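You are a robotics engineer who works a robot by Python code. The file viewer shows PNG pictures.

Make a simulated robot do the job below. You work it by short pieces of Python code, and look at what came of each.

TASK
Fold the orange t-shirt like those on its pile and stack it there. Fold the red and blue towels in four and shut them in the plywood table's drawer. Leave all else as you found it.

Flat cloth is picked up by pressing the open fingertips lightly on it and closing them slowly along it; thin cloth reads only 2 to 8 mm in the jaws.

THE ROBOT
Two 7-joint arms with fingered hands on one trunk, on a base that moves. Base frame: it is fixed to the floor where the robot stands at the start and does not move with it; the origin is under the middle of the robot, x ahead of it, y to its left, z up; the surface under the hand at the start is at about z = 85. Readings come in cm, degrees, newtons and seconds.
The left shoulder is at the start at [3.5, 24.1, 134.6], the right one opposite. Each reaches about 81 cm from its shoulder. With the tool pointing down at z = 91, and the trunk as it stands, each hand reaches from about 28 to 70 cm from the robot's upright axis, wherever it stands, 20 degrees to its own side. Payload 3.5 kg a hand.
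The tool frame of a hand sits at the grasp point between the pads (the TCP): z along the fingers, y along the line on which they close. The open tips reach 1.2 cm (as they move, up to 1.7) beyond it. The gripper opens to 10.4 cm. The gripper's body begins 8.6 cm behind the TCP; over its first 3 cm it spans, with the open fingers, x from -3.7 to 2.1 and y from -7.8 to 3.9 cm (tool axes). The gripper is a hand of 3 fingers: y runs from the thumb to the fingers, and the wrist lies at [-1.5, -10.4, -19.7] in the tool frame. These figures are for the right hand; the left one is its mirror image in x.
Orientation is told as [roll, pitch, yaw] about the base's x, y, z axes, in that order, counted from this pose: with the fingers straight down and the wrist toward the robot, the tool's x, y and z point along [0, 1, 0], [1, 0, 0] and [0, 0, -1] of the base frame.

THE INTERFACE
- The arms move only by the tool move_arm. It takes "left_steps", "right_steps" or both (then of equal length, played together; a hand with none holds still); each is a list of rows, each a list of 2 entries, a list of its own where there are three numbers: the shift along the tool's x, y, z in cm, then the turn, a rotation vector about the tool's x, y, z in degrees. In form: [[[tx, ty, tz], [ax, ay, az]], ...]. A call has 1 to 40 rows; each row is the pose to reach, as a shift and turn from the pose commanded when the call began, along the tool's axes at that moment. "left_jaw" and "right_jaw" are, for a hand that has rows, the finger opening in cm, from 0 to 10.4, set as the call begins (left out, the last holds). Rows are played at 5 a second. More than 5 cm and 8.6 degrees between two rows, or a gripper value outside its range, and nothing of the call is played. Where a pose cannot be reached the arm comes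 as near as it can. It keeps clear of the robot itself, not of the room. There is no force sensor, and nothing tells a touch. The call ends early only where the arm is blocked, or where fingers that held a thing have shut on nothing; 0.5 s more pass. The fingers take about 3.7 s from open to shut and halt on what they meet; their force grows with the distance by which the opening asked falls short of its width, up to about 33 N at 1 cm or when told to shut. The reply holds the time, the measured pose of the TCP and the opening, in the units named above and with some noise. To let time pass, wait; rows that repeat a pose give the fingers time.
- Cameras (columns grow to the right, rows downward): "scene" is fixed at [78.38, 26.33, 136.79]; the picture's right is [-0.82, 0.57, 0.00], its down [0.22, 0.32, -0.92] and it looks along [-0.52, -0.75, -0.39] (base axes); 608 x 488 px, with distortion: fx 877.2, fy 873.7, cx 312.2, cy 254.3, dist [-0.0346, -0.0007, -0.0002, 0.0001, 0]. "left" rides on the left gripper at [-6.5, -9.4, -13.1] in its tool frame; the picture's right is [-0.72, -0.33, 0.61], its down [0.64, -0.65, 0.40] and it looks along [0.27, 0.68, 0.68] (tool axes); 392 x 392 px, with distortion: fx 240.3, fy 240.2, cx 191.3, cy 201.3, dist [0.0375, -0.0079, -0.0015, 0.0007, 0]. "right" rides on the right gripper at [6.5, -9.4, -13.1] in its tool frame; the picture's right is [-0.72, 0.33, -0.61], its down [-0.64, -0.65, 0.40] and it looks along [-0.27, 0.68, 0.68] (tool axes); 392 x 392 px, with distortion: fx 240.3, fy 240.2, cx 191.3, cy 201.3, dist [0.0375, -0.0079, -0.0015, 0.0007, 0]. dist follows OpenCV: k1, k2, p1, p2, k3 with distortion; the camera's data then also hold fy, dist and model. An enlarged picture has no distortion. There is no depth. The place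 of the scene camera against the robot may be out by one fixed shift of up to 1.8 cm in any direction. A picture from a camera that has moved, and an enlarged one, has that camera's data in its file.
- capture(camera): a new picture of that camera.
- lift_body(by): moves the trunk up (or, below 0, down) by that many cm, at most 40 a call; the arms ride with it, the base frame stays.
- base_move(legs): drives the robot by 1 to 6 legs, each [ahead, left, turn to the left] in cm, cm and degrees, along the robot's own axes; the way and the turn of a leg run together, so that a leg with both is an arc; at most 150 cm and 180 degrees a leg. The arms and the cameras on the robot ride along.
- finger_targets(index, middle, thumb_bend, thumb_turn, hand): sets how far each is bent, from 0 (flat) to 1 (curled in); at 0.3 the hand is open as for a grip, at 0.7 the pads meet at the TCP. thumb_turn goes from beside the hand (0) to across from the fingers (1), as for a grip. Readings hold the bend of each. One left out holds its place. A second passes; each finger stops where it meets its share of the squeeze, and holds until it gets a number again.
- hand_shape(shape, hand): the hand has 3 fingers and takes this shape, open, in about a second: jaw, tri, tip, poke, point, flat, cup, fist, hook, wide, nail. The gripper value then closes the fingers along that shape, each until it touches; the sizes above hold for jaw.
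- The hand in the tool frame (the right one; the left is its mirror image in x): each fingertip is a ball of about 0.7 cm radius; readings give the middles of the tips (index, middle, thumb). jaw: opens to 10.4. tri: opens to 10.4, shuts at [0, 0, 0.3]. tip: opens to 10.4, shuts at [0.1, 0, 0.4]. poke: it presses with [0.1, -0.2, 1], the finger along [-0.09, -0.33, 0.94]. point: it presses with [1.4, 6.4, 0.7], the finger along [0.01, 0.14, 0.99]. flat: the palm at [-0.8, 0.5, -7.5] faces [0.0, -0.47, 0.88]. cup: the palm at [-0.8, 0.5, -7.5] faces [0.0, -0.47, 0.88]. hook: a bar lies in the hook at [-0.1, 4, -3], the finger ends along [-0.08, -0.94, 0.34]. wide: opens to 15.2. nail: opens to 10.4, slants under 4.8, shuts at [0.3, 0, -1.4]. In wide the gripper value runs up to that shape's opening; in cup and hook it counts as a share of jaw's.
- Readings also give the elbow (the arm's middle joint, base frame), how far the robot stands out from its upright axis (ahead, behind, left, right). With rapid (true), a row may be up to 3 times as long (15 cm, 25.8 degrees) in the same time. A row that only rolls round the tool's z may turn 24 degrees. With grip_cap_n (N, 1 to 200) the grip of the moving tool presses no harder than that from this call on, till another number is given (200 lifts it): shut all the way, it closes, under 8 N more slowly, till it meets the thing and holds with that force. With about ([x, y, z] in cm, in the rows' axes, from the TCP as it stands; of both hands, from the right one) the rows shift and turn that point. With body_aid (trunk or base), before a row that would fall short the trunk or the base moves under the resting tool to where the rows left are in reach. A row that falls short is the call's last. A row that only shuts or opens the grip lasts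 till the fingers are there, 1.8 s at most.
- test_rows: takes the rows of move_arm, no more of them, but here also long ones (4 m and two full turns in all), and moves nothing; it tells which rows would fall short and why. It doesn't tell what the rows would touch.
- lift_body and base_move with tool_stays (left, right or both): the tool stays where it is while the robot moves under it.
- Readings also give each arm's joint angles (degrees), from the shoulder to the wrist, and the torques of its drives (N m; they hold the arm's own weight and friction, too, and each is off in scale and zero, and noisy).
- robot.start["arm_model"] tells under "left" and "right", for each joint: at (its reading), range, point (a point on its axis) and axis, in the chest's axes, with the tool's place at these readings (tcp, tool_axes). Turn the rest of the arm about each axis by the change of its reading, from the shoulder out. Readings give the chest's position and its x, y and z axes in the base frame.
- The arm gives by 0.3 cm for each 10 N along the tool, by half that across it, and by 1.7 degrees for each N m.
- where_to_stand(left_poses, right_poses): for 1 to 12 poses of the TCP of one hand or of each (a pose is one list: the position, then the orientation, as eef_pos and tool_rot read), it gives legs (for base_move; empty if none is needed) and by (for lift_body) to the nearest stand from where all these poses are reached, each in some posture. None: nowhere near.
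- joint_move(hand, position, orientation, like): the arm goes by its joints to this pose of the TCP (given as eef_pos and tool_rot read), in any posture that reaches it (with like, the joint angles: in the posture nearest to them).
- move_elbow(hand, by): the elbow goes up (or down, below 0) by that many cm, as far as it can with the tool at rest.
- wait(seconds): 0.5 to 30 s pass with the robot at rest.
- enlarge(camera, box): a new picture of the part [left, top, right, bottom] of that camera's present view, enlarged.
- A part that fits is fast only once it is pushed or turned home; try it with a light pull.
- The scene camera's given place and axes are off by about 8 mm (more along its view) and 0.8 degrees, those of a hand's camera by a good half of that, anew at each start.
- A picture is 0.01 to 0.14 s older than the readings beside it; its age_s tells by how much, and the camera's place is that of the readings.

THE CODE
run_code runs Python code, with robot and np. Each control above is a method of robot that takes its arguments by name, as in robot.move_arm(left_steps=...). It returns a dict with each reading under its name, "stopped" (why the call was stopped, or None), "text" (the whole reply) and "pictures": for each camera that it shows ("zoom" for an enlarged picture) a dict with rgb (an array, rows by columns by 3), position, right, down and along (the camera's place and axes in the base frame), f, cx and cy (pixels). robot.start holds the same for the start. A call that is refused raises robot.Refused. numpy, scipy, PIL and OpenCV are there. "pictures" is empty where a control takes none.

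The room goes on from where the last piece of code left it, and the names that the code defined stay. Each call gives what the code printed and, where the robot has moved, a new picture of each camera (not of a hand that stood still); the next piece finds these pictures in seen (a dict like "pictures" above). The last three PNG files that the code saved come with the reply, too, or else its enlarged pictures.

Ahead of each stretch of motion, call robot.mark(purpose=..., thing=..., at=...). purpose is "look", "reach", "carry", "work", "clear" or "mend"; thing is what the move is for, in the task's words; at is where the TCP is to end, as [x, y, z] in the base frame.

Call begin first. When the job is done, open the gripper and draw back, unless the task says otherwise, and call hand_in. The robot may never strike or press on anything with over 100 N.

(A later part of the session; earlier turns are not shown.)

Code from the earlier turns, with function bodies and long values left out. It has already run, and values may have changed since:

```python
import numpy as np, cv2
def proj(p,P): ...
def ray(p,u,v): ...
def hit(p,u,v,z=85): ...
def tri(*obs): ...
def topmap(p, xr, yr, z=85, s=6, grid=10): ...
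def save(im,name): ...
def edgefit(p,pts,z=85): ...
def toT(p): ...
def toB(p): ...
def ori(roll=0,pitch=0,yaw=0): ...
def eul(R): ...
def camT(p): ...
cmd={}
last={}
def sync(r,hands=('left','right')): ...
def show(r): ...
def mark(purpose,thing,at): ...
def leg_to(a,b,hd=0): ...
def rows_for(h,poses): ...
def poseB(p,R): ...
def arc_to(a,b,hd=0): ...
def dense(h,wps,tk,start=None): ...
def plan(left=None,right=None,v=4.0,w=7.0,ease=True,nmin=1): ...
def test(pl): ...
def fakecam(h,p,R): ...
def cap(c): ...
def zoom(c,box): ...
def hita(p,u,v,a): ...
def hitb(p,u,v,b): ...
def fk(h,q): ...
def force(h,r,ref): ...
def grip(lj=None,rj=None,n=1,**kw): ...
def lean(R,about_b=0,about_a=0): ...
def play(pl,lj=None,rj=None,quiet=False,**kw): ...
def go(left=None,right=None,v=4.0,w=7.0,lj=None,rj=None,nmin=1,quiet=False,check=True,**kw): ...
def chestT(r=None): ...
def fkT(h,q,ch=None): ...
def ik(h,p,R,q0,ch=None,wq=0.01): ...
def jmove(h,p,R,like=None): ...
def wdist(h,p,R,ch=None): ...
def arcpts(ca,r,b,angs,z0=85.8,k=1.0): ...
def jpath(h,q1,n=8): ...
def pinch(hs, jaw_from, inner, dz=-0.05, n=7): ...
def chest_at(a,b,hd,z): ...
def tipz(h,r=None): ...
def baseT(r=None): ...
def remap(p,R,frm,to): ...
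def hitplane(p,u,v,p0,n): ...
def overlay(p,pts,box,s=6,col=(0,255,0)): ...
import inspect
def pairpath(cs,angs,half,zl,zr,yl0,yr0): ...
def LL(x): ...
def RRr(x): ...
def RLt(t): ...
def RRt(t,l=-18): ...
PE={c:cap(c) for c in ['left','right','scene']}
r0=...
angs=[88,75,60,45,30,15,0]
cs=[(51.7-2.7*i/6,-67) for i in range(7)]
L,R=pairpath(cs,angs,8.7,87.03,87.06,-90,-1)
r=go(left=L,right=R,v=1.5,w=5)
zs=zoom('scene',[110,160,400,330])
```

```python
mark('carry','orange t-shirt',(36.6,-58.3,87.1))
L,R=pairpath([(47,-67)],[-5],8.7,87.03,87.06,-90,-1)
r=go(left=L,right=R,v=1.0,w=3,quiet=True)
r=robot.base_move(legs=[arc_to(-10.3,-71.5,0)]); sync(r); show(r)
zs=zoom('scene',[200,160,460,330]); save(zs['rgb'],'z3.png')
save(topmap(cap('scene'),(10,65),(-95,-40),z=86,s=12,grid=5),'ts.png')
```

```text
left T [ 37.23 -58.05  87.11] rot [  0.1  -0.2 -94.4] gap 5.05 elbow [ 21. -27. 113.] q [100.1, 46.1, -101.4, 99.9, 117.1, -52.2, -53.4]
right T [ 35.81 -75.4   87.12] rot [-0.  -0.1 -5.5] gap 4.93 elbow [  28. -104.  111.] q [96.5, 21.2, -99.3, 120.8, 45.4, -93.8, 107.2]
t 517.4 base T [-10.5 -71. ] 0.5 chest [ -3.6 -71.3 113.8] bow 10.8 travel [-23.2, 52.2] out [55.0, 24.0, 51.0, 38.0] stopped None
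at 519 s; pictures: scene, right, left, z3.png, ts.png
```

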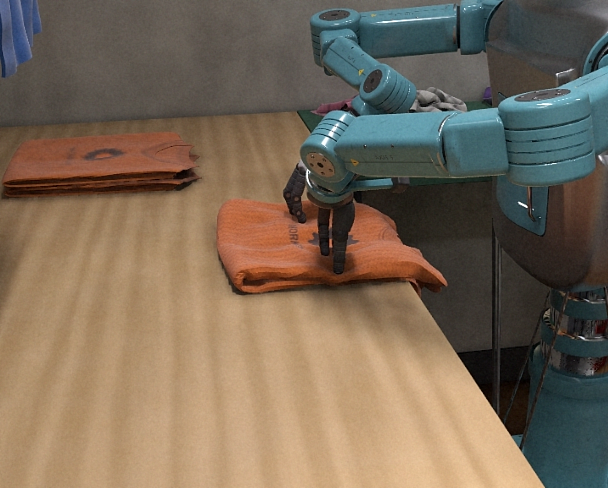

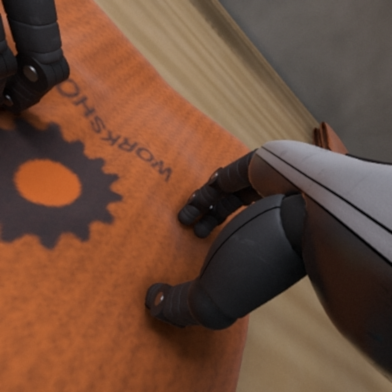

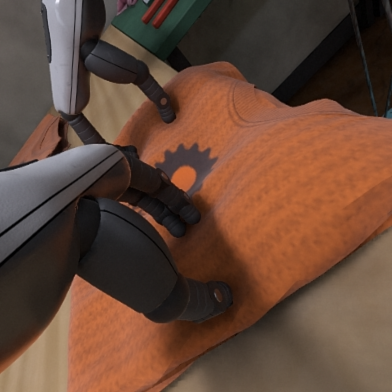

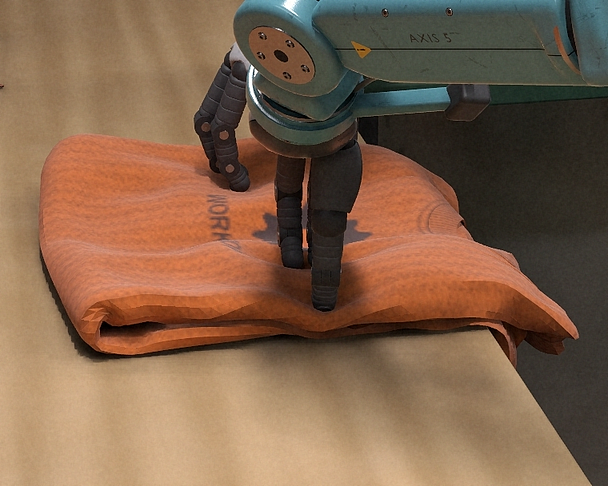

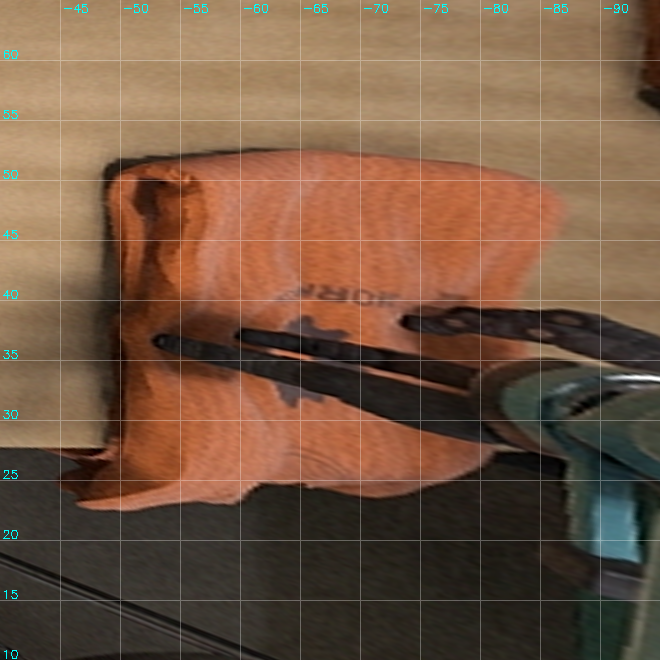

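```python
zs=zoom('scene',[380,230,460,310]); save(zs['rgb'],'z3.png')
z0=zoom('scene',[200,160,460,330])
for nm,(u,v),b in [('edge',(490,327),-49.5),('hem end',(515,366),-49.5),('hem out',(517,348),-49.5),('shoulder',(578,337),-51),('tip',(560,353),-55),('top',(490,285),-51)]:
    print(nm,np.round(hitb(z0,u,v,b),1))
print({h:(np.round(cmd[h][0],1), np.round(eul(cmd[h][1]),1)) for h in cmd}, baseT())
```

```text
edge [ 27.3 -49.5  85.6]
hem end [ 25.6 -49.5  82.9]
hem out [ 25.5 -49.5  84.1]
shoulder [ 21.2 -51.   83.8]
tip [ 20.9 -55.   80.8]
top [ 26.9 -51.   87.7]
{'left': (array([ 37.2, -58.1,  87.1]), array([  0.1,  -0.2, -94.4])), 'right': (array([ 35.8, -75.4,  87.1]), array([-0. , -0.1, -5.5]))} (np.float64(-10.454063168297079), np.float64(-71.03551057938033), 0.5)
at 519 s; pictures: z3.png
```

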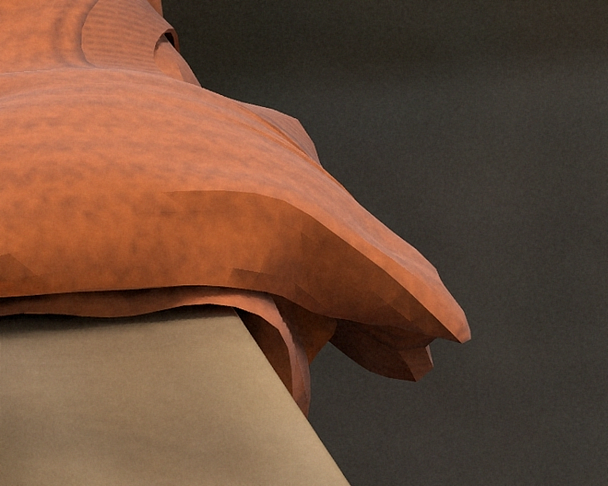

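```python
mark('reach','orange t-shirt',(15,-56,86))
r=go(left=[(np.array([37.2,-58.1,91.]),None),(np.array([37,-59,97.]),ori(0,-10,-65))],right=[(np.array([35.8,-75.4,91.]),None),(np.array([37,-82,97.]),ori(0,-10,5))],v=3,quiet=True)
r=robot.base_move(legs=[arc_to(-27,-65,0)]); sync(r); show(r)
ch=chestT()
for h,b,yw in (('left',-56,-15),('right',-78,12)):
    q=np.array(last[h+'_joint angles'])
    for a,z in ((15,85),(27.9,84.7)):
        try:
            out=ik(h,np.array([a,b,z]),ori(0,-70,yw),q)
            print(h,a,out if not isinstance(out,tuple) else [np.round(o,1) for o in out])
        except Exception as e: print('err',e)
pl=plan([(np.array([15,-56,86.]),ori(0,-70,-15))],[(np.array([15,-78,86.]),ori(0,-70,12))],v=3.5,w=8)
print(test(pl))
```

```text
left T [ 20.5  -53.11  97.  ] rot [  0.   -9.7 -65.6] gap 5.05 elbow [  0. -17. 117.] q [114.4, 57.3, -103.7, 119.2, 100.6, -38.1, -7.4]
right T [ 20.29 -76.08  97.03] rot [  0.  -10.1   4.6] gap 4.96 elbow [   6. -107.  116.] q [106.2, 40.6, -92.6, 136.0, 46.4, -88.8, 92.0]
t 522.9 base T [-27.  -64.9] -0.2 chest [-20.2 -65.1 113.8] bow 10.9 travel [-23.2, 52.2] out [53.0, 24.0, 55.0, 48.0] stopped None
left 15 [array([ 36.6,  43. , -95.3, 118.6,  91.7,  78.8, -70.4]), np.float64(0.1)]
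left 27.9 [array([ 50.4,  37.6, -91.6, 101.5, 103.2,  69.1, -59. ]), np.float64(0.1)]
right 15 [array([  73.3,   31.8, -141.6,  120.1,  -69.7, -115. ,  118.3]), np.float64(0.1)]
right 27.9 [array([  84.1,   28. , -139.1,  103.1,  -52.7, -100.8,  136.2]), np.float64(0.1)]
right hand would fall short: row 3, 4, 5, 6, 7, 8, 9, 10, 11 (row 3: joint 4 at its end (1 is at the shoulder); short by 1.0 cm and 5.0 degrees; another posture of the arm reaches the last pose; with body_aid the robot looks for a place from which the rows are in reach)
left fingertips at the last pose, as now bent (base frame): [[-8.6, -58.6, 88.9], [-7.6, -57.3, 88.9], [-10.0, -56.7, 82.8]]
right fingertips at the last pose, as now bent (base frame): [[-16.9, -77.0, 88.9], [-17.2, -78.6, 88.9], [-19.3, -77.1, 82.8]]
at 523 s; pictures: scene, right, left
```

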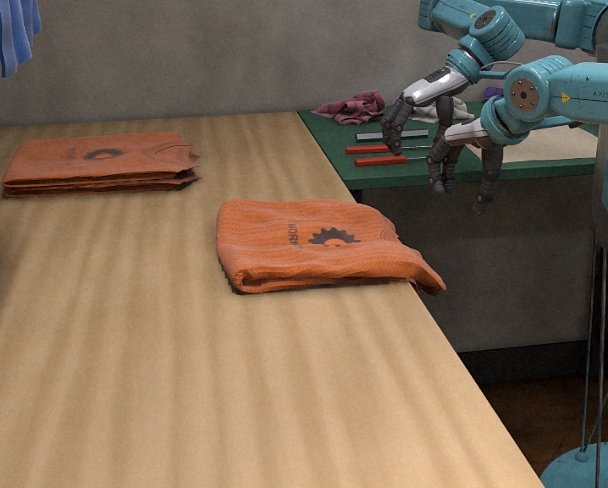

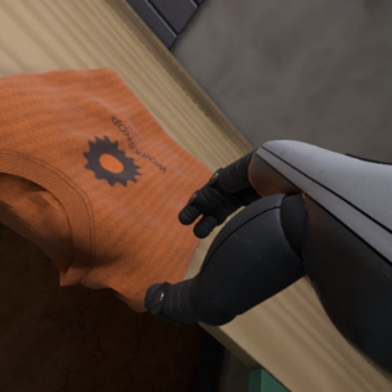

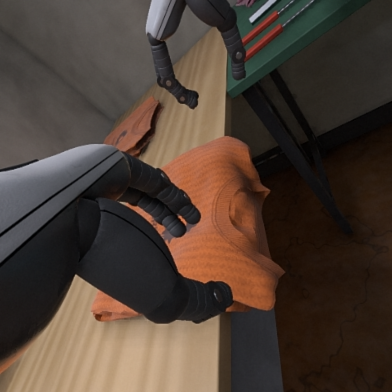

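```python
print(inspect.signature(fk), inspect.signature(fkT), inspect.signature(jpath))
q=np.array(last['right_joint angles'])
o=fkT('right',q)
print(type(o), len(o)); print([np.round(np.array(x),1) for x in o])
print(chestT())
save(topmap(cap('right'),(10,60),(-95,-45),z=86,s=12,grid=5),'tr.png')
save(topmap(cap('left'),(10,60),(-95,-45),z=86,s=12,grid=5),'tl.png')
```

```text
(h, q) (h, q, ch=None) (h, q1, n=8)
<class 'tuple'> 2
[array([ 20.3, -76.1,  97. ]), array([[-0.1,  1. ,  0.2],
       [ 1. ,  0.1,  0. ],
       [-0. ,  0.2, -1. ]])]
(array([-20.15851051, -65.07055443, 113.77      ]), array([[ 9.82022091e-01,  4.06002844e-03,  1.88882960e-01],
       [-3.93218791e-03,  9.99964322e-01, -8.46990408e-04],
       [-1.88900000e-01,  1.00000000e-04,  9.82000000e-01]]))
at 523 s; pictures: tr.png, tl.png
```

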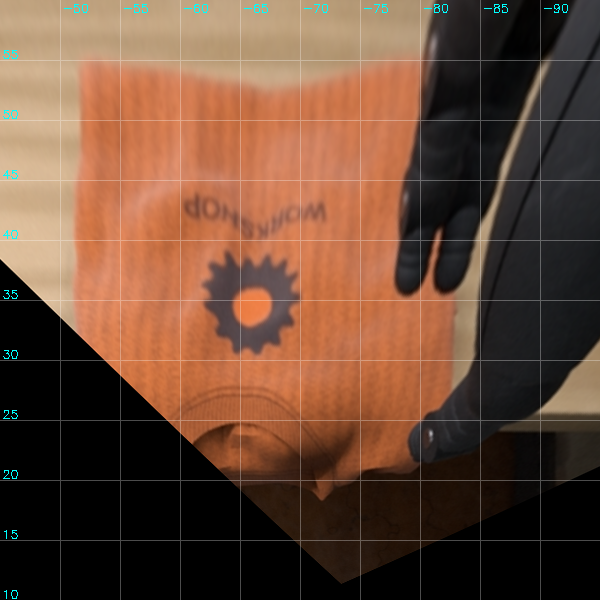

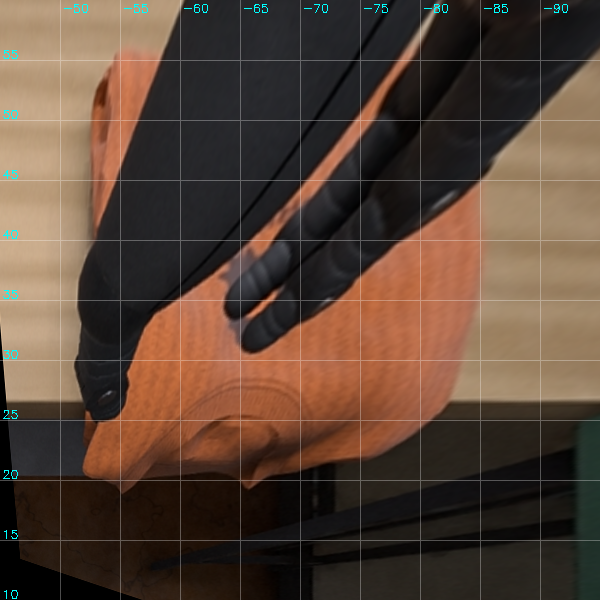

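```python
from scipy.spatial.transform import Rotation as Rot
from scipy.optimize import least_squares
def chain(h,q,ch=None):
    am=robot.start['arm_model'][h]; ch=chestT() if ch is None else ch
    Rm=np.eye(3); t=np.zeros(3); pts=[]
    for i in range(7):
        p=Rm@np.array(am['point'][i])+t; ax=Rm@np.array(am['axis'][i]); pts.append(p)
        Ri=Rot.from_rotvec(ax/np.linalg.norm(ax)*np.radians(q[i]-am['at'][i])).as_matrix()
        Rm=Ri@Rm; t=Ri@(t-p)+p
    pts.append(Rm@np.array(am['tcp'])+t)
    return np.array([ch[0]+ch[1]@p for p in pts])
print(np.round(chain('right',np.array(last['right_joint angles'])),1))
rng=np.random.default_rng(0)
def postures(h,p,R,ch,n=25):
    am=robot.start['arm_model'][h]; lo=np.array([r_[0] for r_ in am['range']]); hi=np.array([r_[1] for r_ in am['range']])
    out=[]
    for k in range(n):
        q0=np.array([rng.uniform(20,120),rng.uniform(0,70),rng.uniform(-130,-20),rng.uniform(60,130),rng.uniform(-150,150),rng.uniform(-100,100),rng.uniform(-150,150)])
        q,e=ik(h,p,R,q0,ch)
        if e<0.3:
            m=min((q-lo).min(),(hi-q).min()); out.append((m,q))
    out.sort(key=lambda x:-x[0]); return out
for cz in (113.8,124):
    ch=chest_at(-27,-65,0,cz)
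    for m,q in postures('right',np.array([27.9,-78,84.7]),ori(0,-70,12),ch)[:8]:
        print(cz,round(m),np.round(q), 'elbow',np.round(chain('right',q,ch)[3]))
```

```text
[[ -18.3  -82.4  113.4]
 [ -18.3  -89.1  113.4]
 [ -11.5  -95.   114. ]
 [   6.3 -106.7  115.5]
 [   8.4  -97.5  115.4]
 [   6.7  -78.7  114.6]
 [  10.7  -78.4  110.8]
 [  20.3  -76.1   97. ]]
113.8 41 [ 51.  42. -93. 103. 104.  72. -57.] elbow [  -3. -107.   95.]
113.8 41 [ 49.  42. -90. 103. -77. -70. 122.] elbow [  -3. -107.   94.]
113.8 41 [   9.   22.  -32.  103. -113.  -28.  127.] elbow [-17. -99.  85.]
113.8 41 [ 27.  37. -60. 103. -90. -51. 120.] elbow [ -10. -105.   89.]
113.8 41 [ 19.  33. -49. 103.  84.  43. -60.] elbow [ -13. -103.   87.]
113.8 41 [  8.  20. -29. 103.  63.  25. -51.] elbow [-18. -98.  84.]
113.8 41 [  11.   26.  -36.  103. -106.  -32.  124.] elbow [ -16. -100.   85.]
113.8 41 [ 50.  42. -91. 103. -77. -70. 122.] elbow [  -3. -107.   94.]
124 50 [ 30.  27. -73.  70.  79.  61. -37.] elbow [  -9. -100.   98.]
124 50 [ 29.  27. -72.  70.  79.  61. -37.] elbow [  -9. -100.   98.]
124 48 [ 36.  28. -84.  70.  88.  67. -37.] elbow [  -7. -101.  100.]
124 47 [ 23.  24. -59.  70.  68.  54. -34.] elbow [-12. -99.  97.]
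124 45 [ 39.  28. -89.  70.  91.  70. -37.] elbow [  -6. -101.  100.]
124 45 [ 39.  28. -90.  70.  92.  70. -37.] elbow [  -6. -101.  100.]
124 39 [  46.   27. -101.   70.  100.   76.  -36.] elbow [  -4. -100.  102.]
124 29 [ 34.  28. -81.  70. -94. -65. 143.] elbow [  -8. -101.   99.]
at 523 s; pictures: none, as the robot has not moved
```

```python
r=robot.lift_body(by=10); sync(r)
pl=plan([(np.array([15,-55,97.]),ori(0,-45,-35)),(np.array([14,-56,85.5]),ori(0,-74,-15))],[(np.array([15,-78,97.]),ori(0,-45,12)),(np.array([14,-78,85.5]),ori(0,-74,12))],v=3.5,w=8)
t=test(pl); print(t)
if t.startswith('every'):
    r=play(pl,9.8,9.8)
    zl=zoom('left',[60,120,332,392]); save(zl['rgb'],'z1.png')
    zr=zoom('right',[60,120,332,392]); save(zr['rgb'],'z2.png')
    zs=zoom('scene',[340,170,560,360]); save(zs['rgb'],'z3.png')
```

```text
right hand would fall short: row 4, 5, 6 (row 4: joint 4 at its end (1 is at the shoulder); short by 1.3 cm and 4.0 degrees; another posture of the arm reaches the last pose; with body_aid the robot looks for a place from which the rows are in reach)
left fingertips at the last pose, as now bent (base frame): [[-9.6, -58.0, 88.5], [-8.6, -56.7, 88.5], [-10.7, -56.4, 82.3]]
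right fingertips at the last pose, as now bent (base frame): [[-18.0, -76.6, 88.5], [-18.3, -78.2, 88.5], [-19.9, -76.8, 82.3]]
at 525 s; pictures: scene, right, left
```

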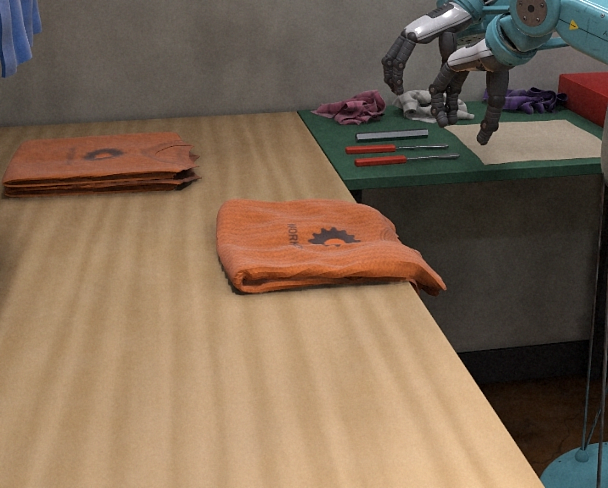

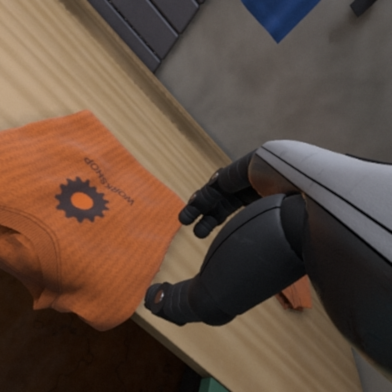

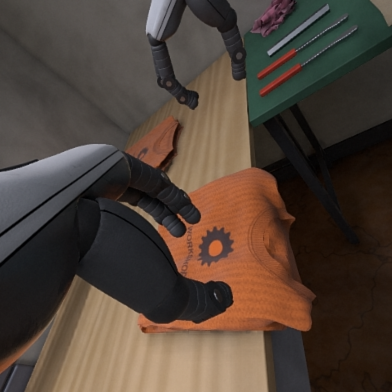

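```python
pl=plan([(np.array([22,-55,100.]),ori(0,-45,-35)),(np.array([16,-56,92.]),ori(0,-64,-20)),(np.array([14,-56,85.5]),ori(0,-74,-15))],
        [(np.array([23,-77,100.]),ori(0,-40,10)),(np.array([16,-78,92.]),ori(0,-62,12)),(np.array([14,-78,85.5]),ori(0,-74,12))],v=3.5,w=8)
t=test(pl); print(t)
if t.startswith('every'):
    r=play(pl,9.8,9.8)
    zl=zoom('left',[60,120,332,392]); save(zl['rgb'],'z1.png')
    zr=zoom('right',[60,120,332,392]); save(zr['rgb'],'z2.png')
    zs=zoom('scene',[340,170,560,360]); save(zs['rgb'],'z3.png')
```

```text
every row is in reach
left fingertips at the last pose, as now bent (base frame): [[-9.6, -58.0, 88.5], [-8.6, -56.7, 88.5], [-10.7, -56.4, 82.3]]
right fingertips at the last pose, as now bent (base frame): [[-18.0, -76.6, 88.5], [-18.3, -78.2, 88.5], [-19.9, -76.8, 82.3]]
left T [ 13.93 -55.97  85.52] rot [  0.9 -74.  -15.8] gap 9.61 elbow [-28. -36.  94.] q [-11.5, 12.0, -29.9, 88.2, 23.0, 46.7, -21.5]
right T [ 14.11 -78.06  85.55] rot [  0.4 -74.4  11.5] gap 9.58 elbow [ -14. -105.   99.] q [22.7, 35.9, -87.2, 89.0, -100.8, -81.3, 132.1]
t 529.6 base T [-27.  -64.8] -0.2 chest [-23.3 -65.  123.8] bow 5.9 travel [-33.2, 42.2] out [44.0, 24.0, 36.0, 46.0] stopped None
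at 530 s; pictures: scene, right, left, z1.png, z2.png, z3.png
```

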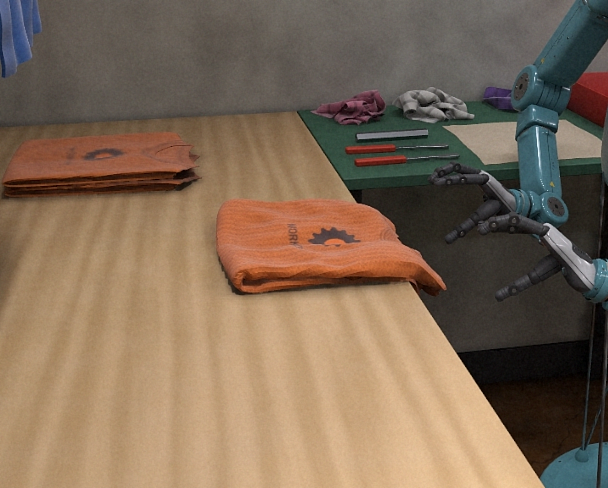

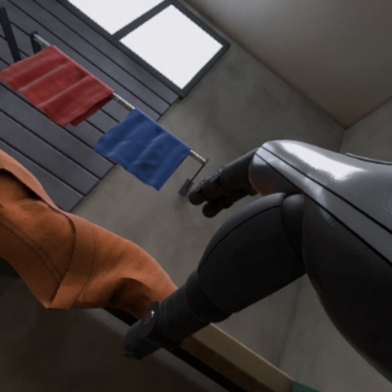

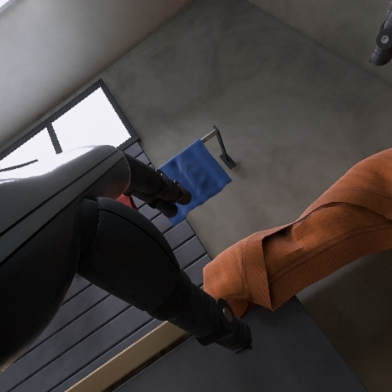

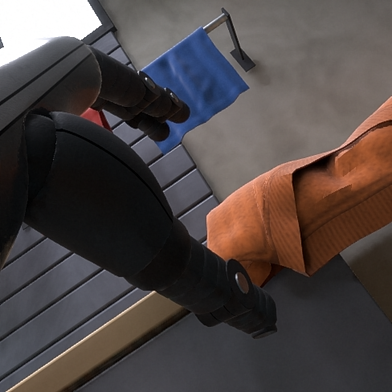

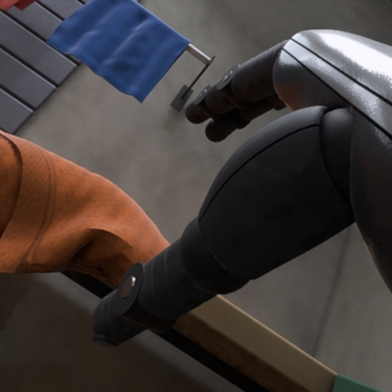

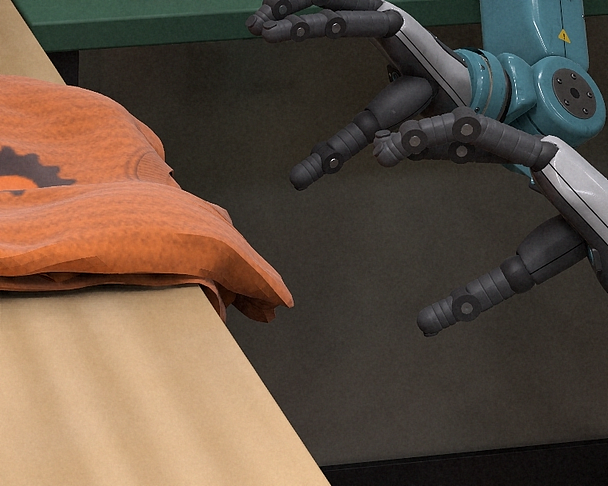

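```python
import cv2
from PIL import Image, ImageDraw
def projN(p,P):
    d=P-np.array(p['position']); x=d@np.array(p['right']); y=d@np.array(p['down']); z=d@np.array(p['along'])
    xn=x/z; yn=y/z
    if p.get('dist') is not None:
        k1,k2,p1,p2,k3=p['dist']; r2=xn*xn+yn*yn; s=1+k1*r2+k2*r2*r2+k3*r2**3
        xn,yn=xn*s+2*p1*xn*yn+p2*(r2+2*xn*xn), yn*s+p1*(r2+2*yn*yn)+2*p2*xn*yn
    u=p['f']*xn+p['cx']; v=p.get('fy',p['f'])*yn+p['cy']; u=np.where(z>0,u,-1e4)
    return u,v
def amap(p,a,br,zr,s=14,grid=5,gain=1.0):
    bs=np.arange(br[1],br[0],-1/s); zs=np.arange(zr[1],zr[0],-1/s)
    B,Z=np.meshgrid(bs,zs); P=np.stack([np.full_like(B,a),B,Z],-1)
    u,v=projN(p,P)
    im=cv2.remap(np.ascontiguousarray(p['rgb']).astype(np.uint8),u.astype(np.float32),v.astype(np.float32),cv2.INTER_CUBIC)
    im=np.clip(im*gain,0,255).astype(np.uint8)
    I=Image.fromarray(im); D=ImageDraw.Draw(I,'RGBA')
    for b in range(int(np.ceil(br[0]/grid)*grid),int(br[1])+1,grid):
        x=(br[1]-b)*s; D.line([x,0,x,im.shape[0]],fill=(255,255,255,70)); D.text((x+2,2),str(b),fill=(0,255,255))
    for z in range(int(np.ceil(zr[0]/grid)*grid),int(zr[1])+1,grid):
        y=(zr[1]-z)*s; D.line([0,y,im.shape[1],y],fill=(255,255,255,70)); D.text((2,y+2),str(z),fill=(0,255,255))
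    return np.array(I)
pl_=cap('left'); pr_=cap('right')
save(amap(pl_,25.5,(-75,-45),(74,94),s=22,grid=2,gain=1.6),'al.png')
save(amap(pr_,25.5,(-90,-60),(74,94),s=22,grid=2,gain=1.6),'ar.png')
print(pl_['position'],pr_['position'])
Lp=[(np.array([26,-56,85.5]),ori(0,-74,-15)),(np.array([27,-56,100]),ori(0,-60,-15)),(np.array([30,-56,124.]),ori(0,-40,-15))]
Rp=[(np.array([26,-78,85.5]),ori(0,-74,12)),(np.array([27,-78,100]),ori(0,-60,12)),(np.array([30,-78,124.]),ori(0,-40,12))]
print(test(plan(Lp,Rp,v=4)))
```

```text
[ -2.42594217 -58.39161588  80.07      ] [ -2.09797303 -74.76750169  80.15      ]
every row is in reach
left fingertips at the last pose, as now bent (base frame): [[7.4, -66.7, 127.4], [8.5, -65.4, 127.4], [1.0, -60.7, 120.2]]
right fingertips at the last pose, as now bent (base frame): [[-0.3, -83.9, 127.4], [-0.7, -85.5, 127.4], [-9.0, -82.6, 120.3]]
at 530 s; pictures: scene, al.png, ar.png
```

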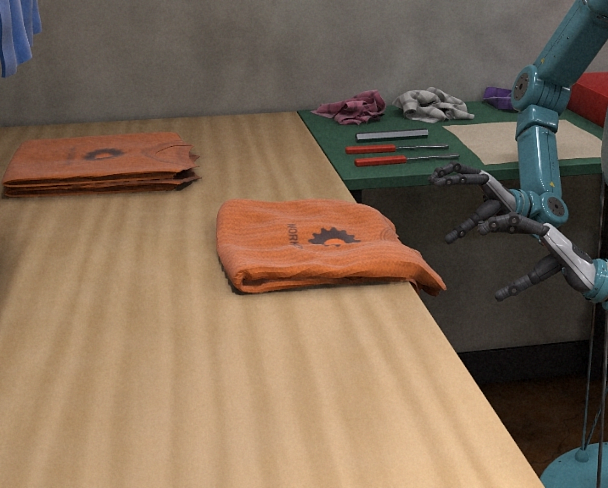

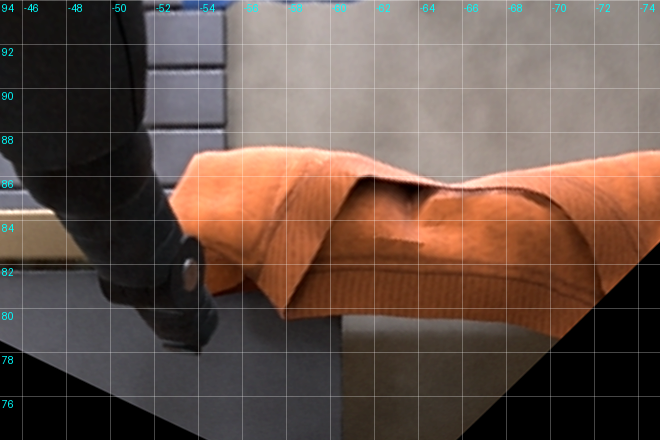

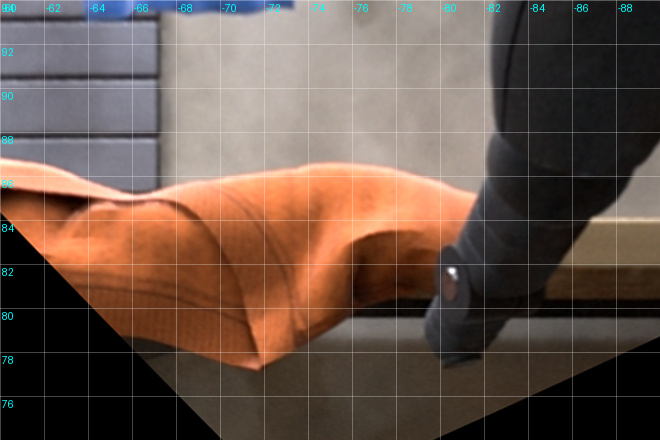

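```python
off={h:np.array(tipz(h)[2])-cmd[h][0] for h in ('left','right')}; print(off)
def th(h,a,b,z): return (np.array([a,b,z])-off[h],None)
mark('reach','orange t-shirt',(26,-56,85.2))
r0=go(left=[th('left',20,-54.5,79.0),th('left',26.15,-55.6,79.2),th('left',26.15,-55.6,82.8)],
      right=[th('right',20,-79.5,78.8),th('right',26.15,-78.6,79.2),th('right',26.15,-78.6,82.8)],v=1.8)
for h in ('left','right'): print(h,tipz(h))
zl=zoom('left',[100,160,332,392]); save(zl['rgb'],'z1.png')
zr=zoom('right',[60,160,292,392]); save(zr['rgb'],'z2.png')
zs=zoom('scene',[350,180,490,320]); save(zs['rgb'],'z3.png')
```

```text
{'left': array([-1.47,  0.48, -5.54]), 'right': array([-1.2 , -0.35, -5.43])}
left T [ 27.6  -55.98  88.41] rot [  0.9 -73.9 -15.8] gap 9.61 elbow [-17. -38.  94.] q [9.0, 7.9, -27.2, 76.2, 24.5, 36.9, -16.7]
right T [ 27.47 -78.35  88.3 ] rot [  0.4 -74.3  11.4] gap 9.58 elbow [  -7. -102.  100.] q [36.3, 31.0, -82.5, 77.4, -93.3, -68.7, 139.5]
t 532.1 base T [-27.  -64.8] -0.2 chest [-23.3 -65.  123.7] bow 6.0 travel [-33.2, 42.2] out [58.0, 24.0, 34.0, 44.0] stopped None
left [[29.28, -57.1, 93.72], [29.71, -55.42, 93.69], [26.2, -55.53, 82.85]]
right [[29.22, -77.33, 93.57], [29.54, -79.04, 93.62], [26.14, -78.64, 82.82]]
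at 534 s; pictures: scene, right, left, z1.png, z2.png, z3.png
```

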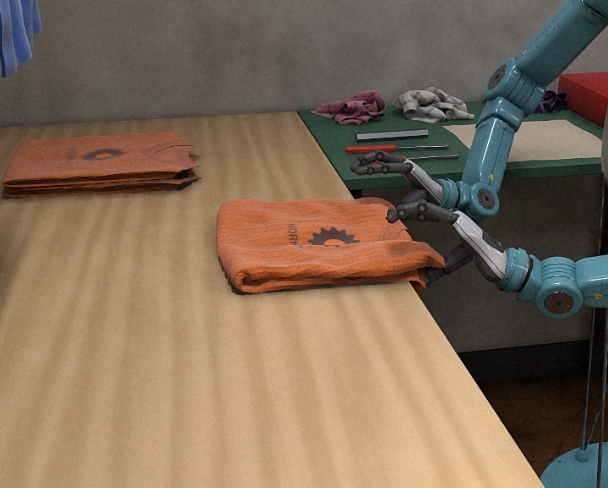

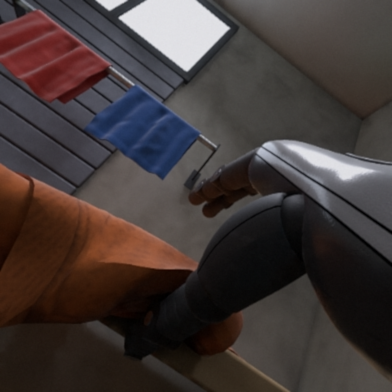

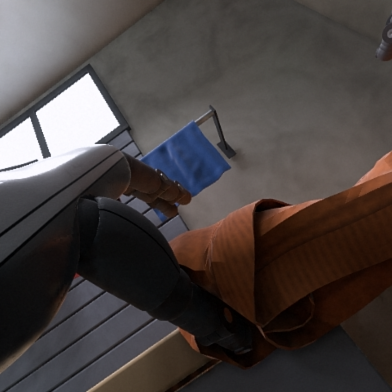

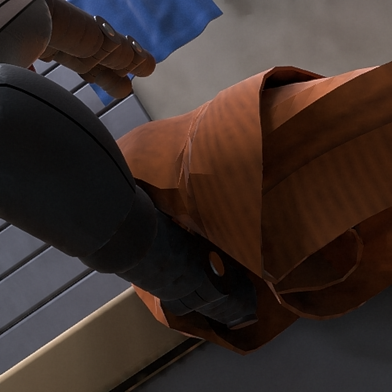

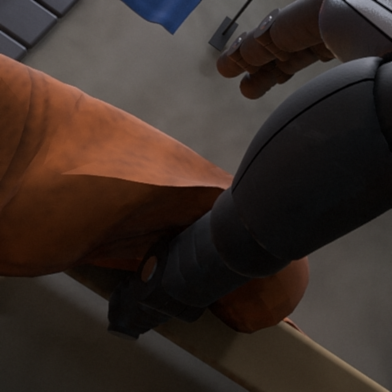

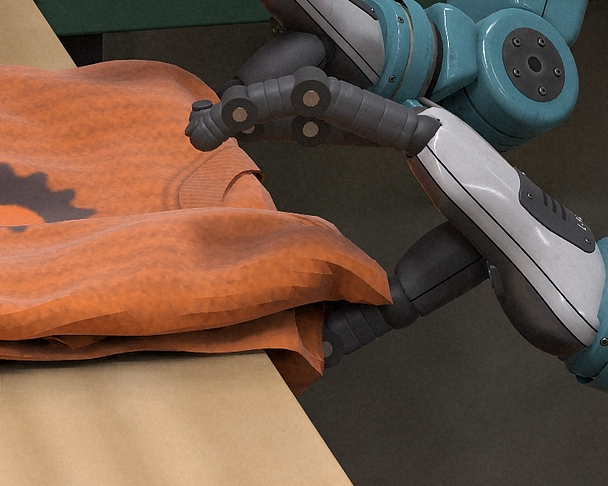

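```python
pl={}
for h,bb in (('left',-55.7),('right',-78.5)):
    p,R=cmd[h]; e=np.array([26.15,bb,85.45]); pl[h]=[(p+(e-p)*min(1,(i+1)/15),R) for i in range(19)]
r=play(pl,0,0)
for h in ('left','right'): print(h, r[h+'_fingertips'])
mark('carry','orange t-shirt',(28,-55.7,97))
r=go(left=[(np.array([25.8,-55.7,88.]),None),(np.array([28,-55.7,97.]),ori(0,-62,-12))],right=[(np.array([25.8,-78.5,88.]),None),(np.array([28,-78.5,97.]),ori(0,-62,10))],v=2.2)
for h in ('left','right'): print(h, r[h+'_fingertips'])
zl=zoom('left',[80,160,312,392]); save(zl['rgb'],'z1.png')
zr=zoom('right',[80,160,312,392]); save(zr['rgb'],'z2.png')
zs=zoom('scene',[220,120,480,320]); save(zs['rgb'],'z3.png')
```

```text
left T [ 26.17 -55.64  85.92] rot [  0.7 -74.6 -15.6] gap 0.0 elbow [-17. -38.  94.] q [8.8, 8.0, -28.7, 70.3, 23.3, 43.7, -14.6]
right T [ 26.31 -78.63  85.87] rot [  0.6 -74.8  11.2] gap 0.0 elbow [  -8. -101.   99.] q [34.5, 28.6, -83.6, 71.3, -96.1, -71.9, 143.6]
t 542.1 base T [-27.  -64.8] -0.2 chest [-23.4 -65.  123.7] bow 5.9 travel [-33.2, 42.2] out [55.0, 24.0, 34.0, 43.0] stopped None
left [[-0.7, 0.4, 0.58], [1.0, 0.51, 0.55], [0.01, -1.01, 0.26]]
right [[0.72, 0.53, 0.43], [-0.8, 0.54, 0.61], [0.11, -1.14, 0.31]]
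left T [ 28.   -55.66  97.05] rot [  0.6 -62.  -12.4] gap 0.0 elbow [-17. -35.  94.] q [8.2, 13.2, -28.6, 106.7, 110.0, 19.8, -100.9]
right T [ 28.08 -78.62  97.09] rot [  0.2 -62.2   9.8] gap 0.0 elbow [  -7. -107.  104.] q [40.9, 42.5, -75.6, 108.1, -63.3, -57.9, 109.0]
t 545.9 base T [-27.  -64.8] -0.2 chest [-23.3 -65.  123.8] bow 5.9 travel [-33.2, 42.2] out [57.0, 24.0, 36.0, 49.0] stopped None
left [[-0.69, 0.38, 0.36], [1.12, 0.53, 0.47], [0.04, -1.01, 0.29]]
right [[0.56, 0.41, 0.56], [-1.09, 0.44, 0.47], [-0.04, -1.12, 0.3]]
at 546 s; pictures: scene, right, left, z1.png, z2.png, z3.png
```

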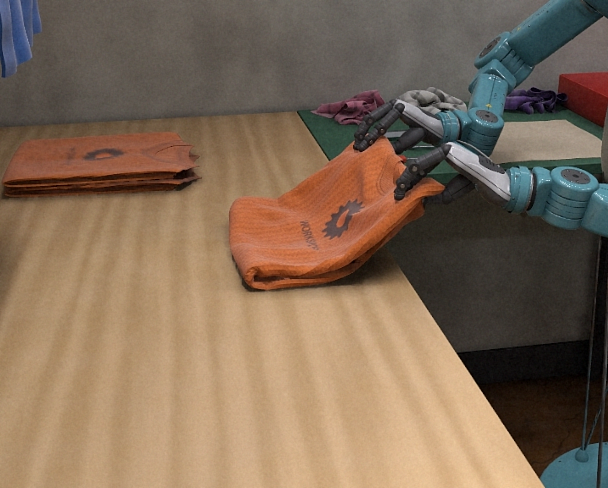

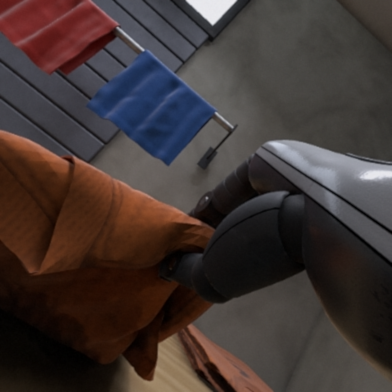

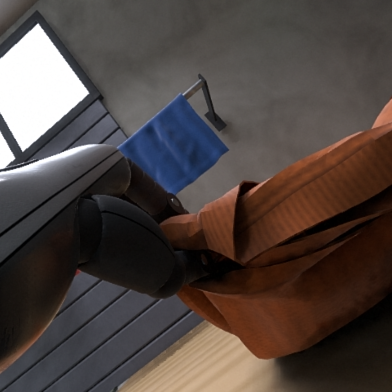

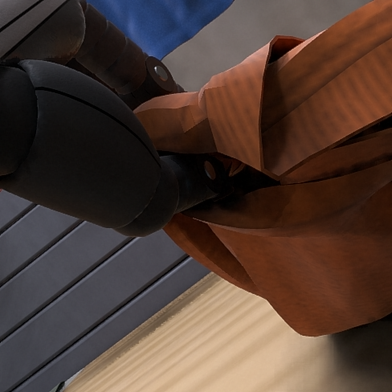

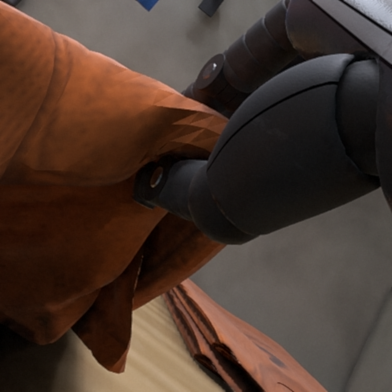

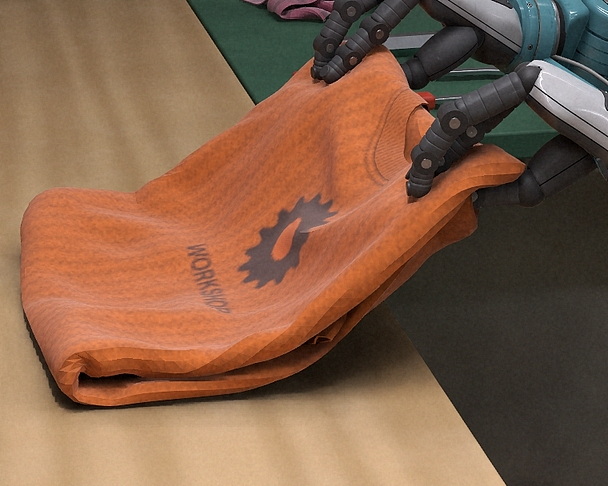

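```python
mark('carry','orange t-shirt',(68,-99,122))
r=go(left=[(np.array([35,-56.5,109.]),ori(0,-50,-12)),(np.array([39,-62,120.]),ori(0,-42,-12)),(np.array([38,-70,122.5]),ori(0,-42,-12))],
     right=[(np.array([35.5,-79.3,109.]),ori(0,-50,10)),(np.array([40.5,-84.7,120.]),ori(0,-42,12)),(np.array([42.5,-92.3,122.5]),ori(0,-42,14))],v=3)
for h in ('left','right'): print(h, r[h+'_fingertips'])
for hd in (-13.6,-17):
  for cz in (124,116,111):
    ch=chest_at(6.4,-78.5,hd,cz)
    print(hd,cz,[(round(wdist('left',np.array([a,-103.3,119]),ori(0,-52,-38),ch),1),round(wdist('right',np.array([a,-126.1,119]),ori(0,-52,-16),ch),1)) for a in (80,83,86)])
zs=zoom('scene',[180,0,440,230]); save(zs['rgb'],'z3.png')
```

```text
Traceback (most recent call last):
  File "code186", line 2, in <module>
    r=go(left=[(np.array([35,-56.5,109.]),ori(0,-50,-12)),(np.array([39,-62,120.]),ori(0,-42,-12)),(np.array([38,-70,122.5]),ori(0,-42,-12))],
  File "code33", line 22, in go
    if not t.startswith('every'): raise RuntimeError(t)
                                  ^^^^^^^^^^^^^^^^^^^^^
RuntimeError: left hand would fall short: row 6, 7, 8, 9, 10, 11, 12, 13, 14 (row 6: joint 5 at its end (1 is at the shoulder); short by 1.6 cm and 1.0 degrees; another posture of the arm reaches the last pose; with body_aid the robot looks for a place from which the rows are in reach)
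left fingertips at the last pose, as now bent (base frame): [[5.8, -80.3, 122.5], [7.0, -78.9, 122.5], [5.4, -79.1, 121.7]]
right fingertips at the last pose, as now bent (base frame): [[1.4, -101.2, 122.6], [1.1, -102.9, 122.5], [0.0, -101.5, 121.6]]
at 546 s; pictures: scene
```

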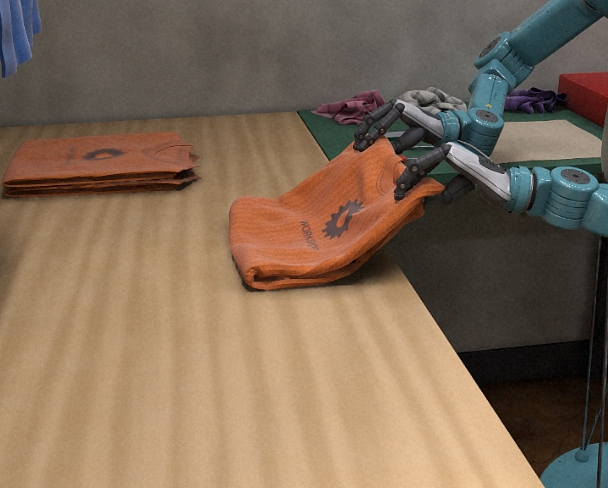

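```python
Rw=[(np.array([30,-78.6,100.5]),ori(0,-60,10)),(np.array([35.5,-79.3,109.]),ori(0,-50,10)),(np.array([40.5,-84.7,120.]),ori(0,-42,12)),(np.array([42.5,-92.3,122.5]),ori(0,-42,14))]
for y1,y2,y3 in [(-25,-25,-20),(-32,-30,-20),(-40,-34,-20),(-46,-38,-22)]:
    Lw=[(np.array([30,-55.8,100.5]),ori(0,-62,y1)),(np.array([35,-56.5,109.]),ori(0,-52,y2)),(np.array([39,-62,120.]),ori(0,-42,y3)),(np.array([38,-70,122.5]),ori(0,-42,-14))]
    print((y1,y2,y3),test(plan(Lw,Rw,v=3,w=6)).split('\n')[0][:200])
```

```text
(-25, -25, -20) left hand would fall short: row 8, 9, 10, 11, 12, 13, 14 (row 8: joint 3, 5 at its end (1 is at the shoulder); short by 1.3 cm and 1.0 degrees; another posture of the arm reaches the last pose; with b
(-32, -30, -20) left hand would fall short: row 11, 12, 13, 14, 15, 16 (row 11: joint 3, 5 at its end (1 is at the shoulder); short by 2.5 cm and 3.0 degrees; another posture of the arm reaches the last pose; with bo
(-40, -34, -20) every row is in reach
(-46, -38, -22) every row is in reach
at 546 s; pictures: scene
```

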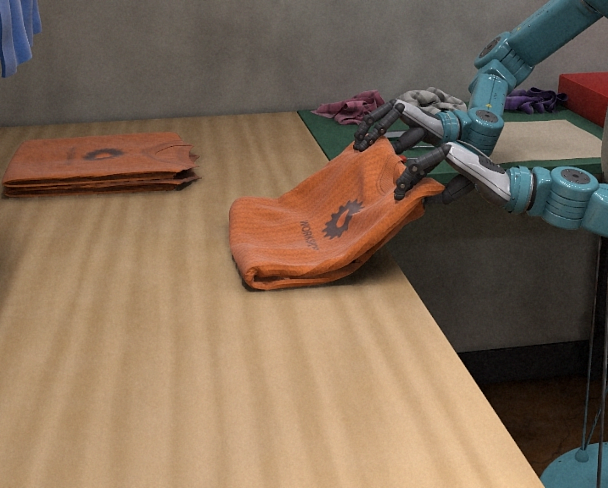

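```python
Lw=[(np.array([31,-56.2,100.5]),ori(0,-62,-42)),(np.array([36,-56.9,109.]),ori(0,-52,-35)),(np.array([39,-62.2,120.]),ori(0,-42,-20)),(np.array([38,-70,122.5]),ori(0,-42,-14))]
r=go(left=Lw,right=Rw,v=3,w=6)
for h in ('left','right'): print(h, r[h+'_fingertips'])
for hd in (-13.6,-17):
  for cz in (124,116,111):
    ch=chest_at(6.4,-78.5,hd,cz)
    print(hd,cz,[(round(wdist('left',np.array([a,-103.3,119]),ori(0,-52,-38),ch),1),round(wdist('right',np.array([a,-126.1,119]),ori(0,-52,-16),ch),1)) for a in (80,83,86)])
zs=zoom('scene',[180,0,440,230]); save(zs['rgb'],'z3.png')
```

```text
left T [ 37.97 -69.95 122.5 ] rot [  0.2 -42.4 -14.4] gap 0.0 elbow [  7. -43. 114.] q [73.0, -0.4, -45.8, 88.6, 1.0, -70.7, 41.3]
right T [ 42.42 -92.35 122.57] rot [ -0.  -42.1  13.8] gap 0.0 elbow [  -2. -112.  124.] q [95.4, 54.1, -76.6, 89.3, 47.3, -31.7, 41.8]
t 551.2 base T [-27.  -64.8] -0.2 chest [-23.3 -65.  123.7] bow 6.0 travel [-33.2, 42.2] out [72.0, 24.0, 30.0, 54.0] stopped None
left [[-0.72, 0.25, 0.38], [1.12, 0.53, 0.47], [0.04, -1.15, 0.25]]
right [[0.56, 0.41, 0.56], [-1.14, 0.36, 0.55], [0.05, -1.31, 0.29]]
-13.6 124 [(56.2, 55.4), (58.7, 58.3), (61.3, 61.1)]
-13.6 116 [(54.6, 53.6), (57.0, 56.4), (59.5, 59.2)]
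-13.6 111 [(54.0, 52.9), (56.4, 55.7), (58.8, 58.5)]
-17 124 [(54.8, 56.8), (57.3, 59.7), (59.8, 62.5)]
-17 116 [(53.1, 55.0), (55.5, 57.8), (58.0, 60.6)]
-17 111 [(52.5, 54.3), (54.9, 57.1), (57.3, 59.9)]
at 552 s; pictures: scene, right, left, z3.png
```

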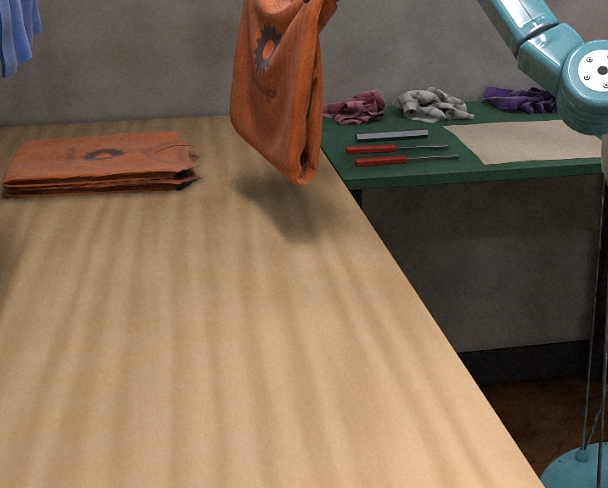

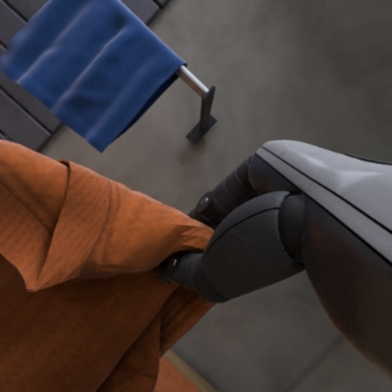

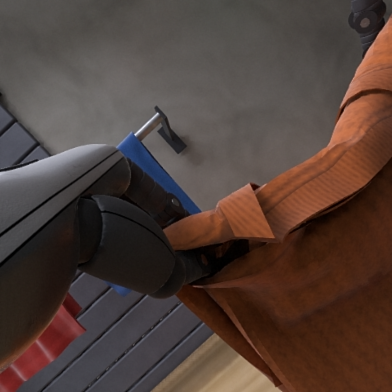

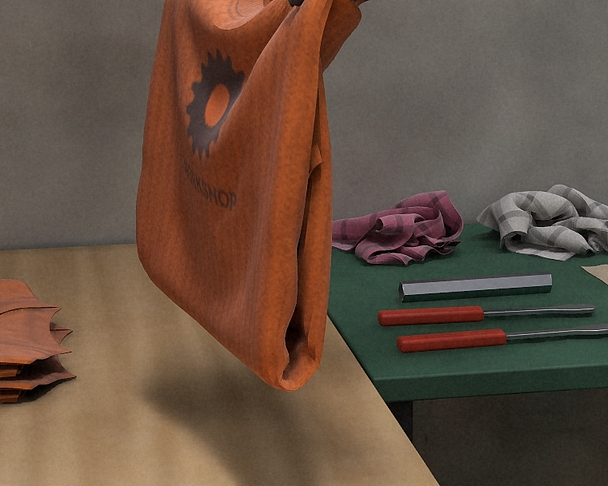

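```python
ps=cap('scene')
print('bottom left',np.round(hitb(ps,302,185,-64.5),1),'shadow',np.round(hit(ps,300,240,85),1))
mark('carry','orange t-shirt',(66,-103,121))
r=robot.base_move(legs=[arc_to(6.2,-78.3,-13.6)]); sync(r); show(r); print(r.get('cut short'))
zs=zoom('scene',[0,0,260,220]); save(zs['rgb'],'z3.png')
```

```text
bottom left [ 39.7 -64.5  95.4] shadow [ 39.4 -68.5  85. ]
left T [ 67.45 -98.61 122.51] rot [  0.1 -42.  -27.4] gap 0.0 elbow [ 44. -66. 114.] q [73.2, -0.8, -45.8, 88.3, 0.7, -71.5, 41.5]
right T [  66.55 -121.38  122.55] rot [ -0.  -42.1   0.2] gap 0.0 elbow [  19. -130.  124.] q [95.5, 54.1, -76.6, 89.3, 47.4, -31.8, 41.8]
t 554.3 base T [  5.5 -78.4] -14.0 chest [  9.1 -79.4 123.7] bow 6.0 travel [-33.1, 42.3] out [72.0, 24.0, 30.0, 54.0] stopped None
None
at 555 s; pictures: scene, right, left, z3.png
```

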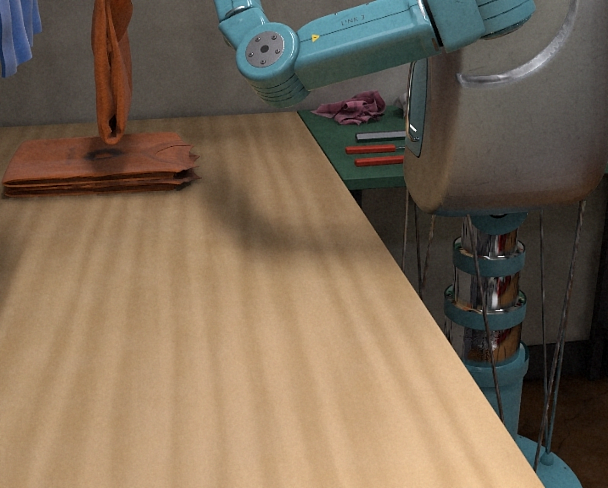

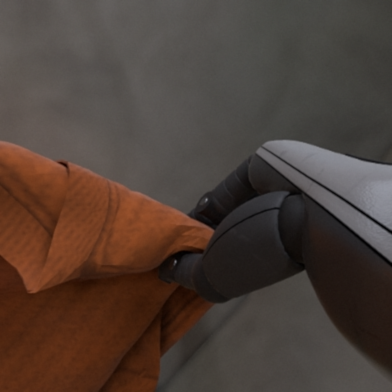

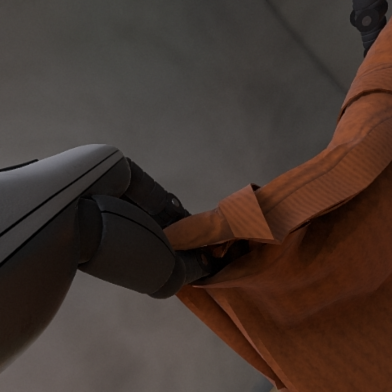

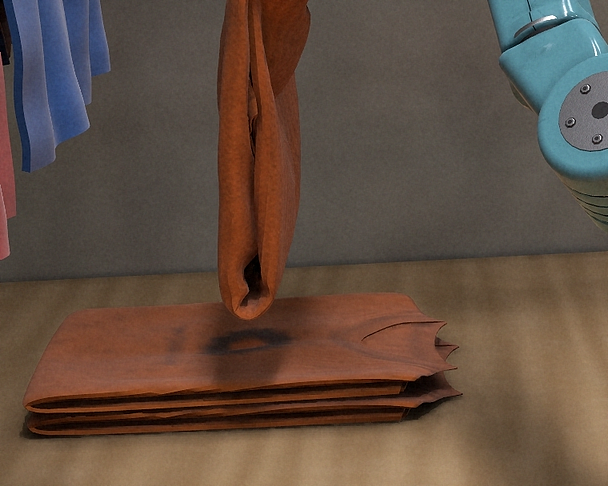

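```python
ps=cap('scene'); a0,b0,h0=baseT()
offs=np.array([-0.5,2.7,0])
pts=[]
for rr,zz in ((14,85),(17,92),(14,70)):
    for t in range(0,360,10):
        pts.append(np.array([a0+rr*np.cos(np.radians(t)),b0+rr*np.sin(np.radians(t)),zz])+offs)
zs=zoom('scene',[330,120,608,420])
im=Image.fromarray(zs['rgb'].copy()); D=ImageDraw.Draw(im)
u,v=projN(zs,np.array(pts))
for i,(x,y) in enumerate(zip(u,v)): D.ellipse([x-1.5,y-1.5,x+1.5,y+1.5],fill=[(0,255,0),(255,0,0),(255,255,0)][i//36])
u,v=projN(zs,np.array([[27.6,b+2.7,85] for b in range(-100,-50,5)]))
for x,y in zip(u,v): D.ellipse([x-2,y-2,x+2,y+2],fill=(0,255,255))
save(np.array(im),'z3.png')
```

```text
at 556 s; pictures: z3.png
```

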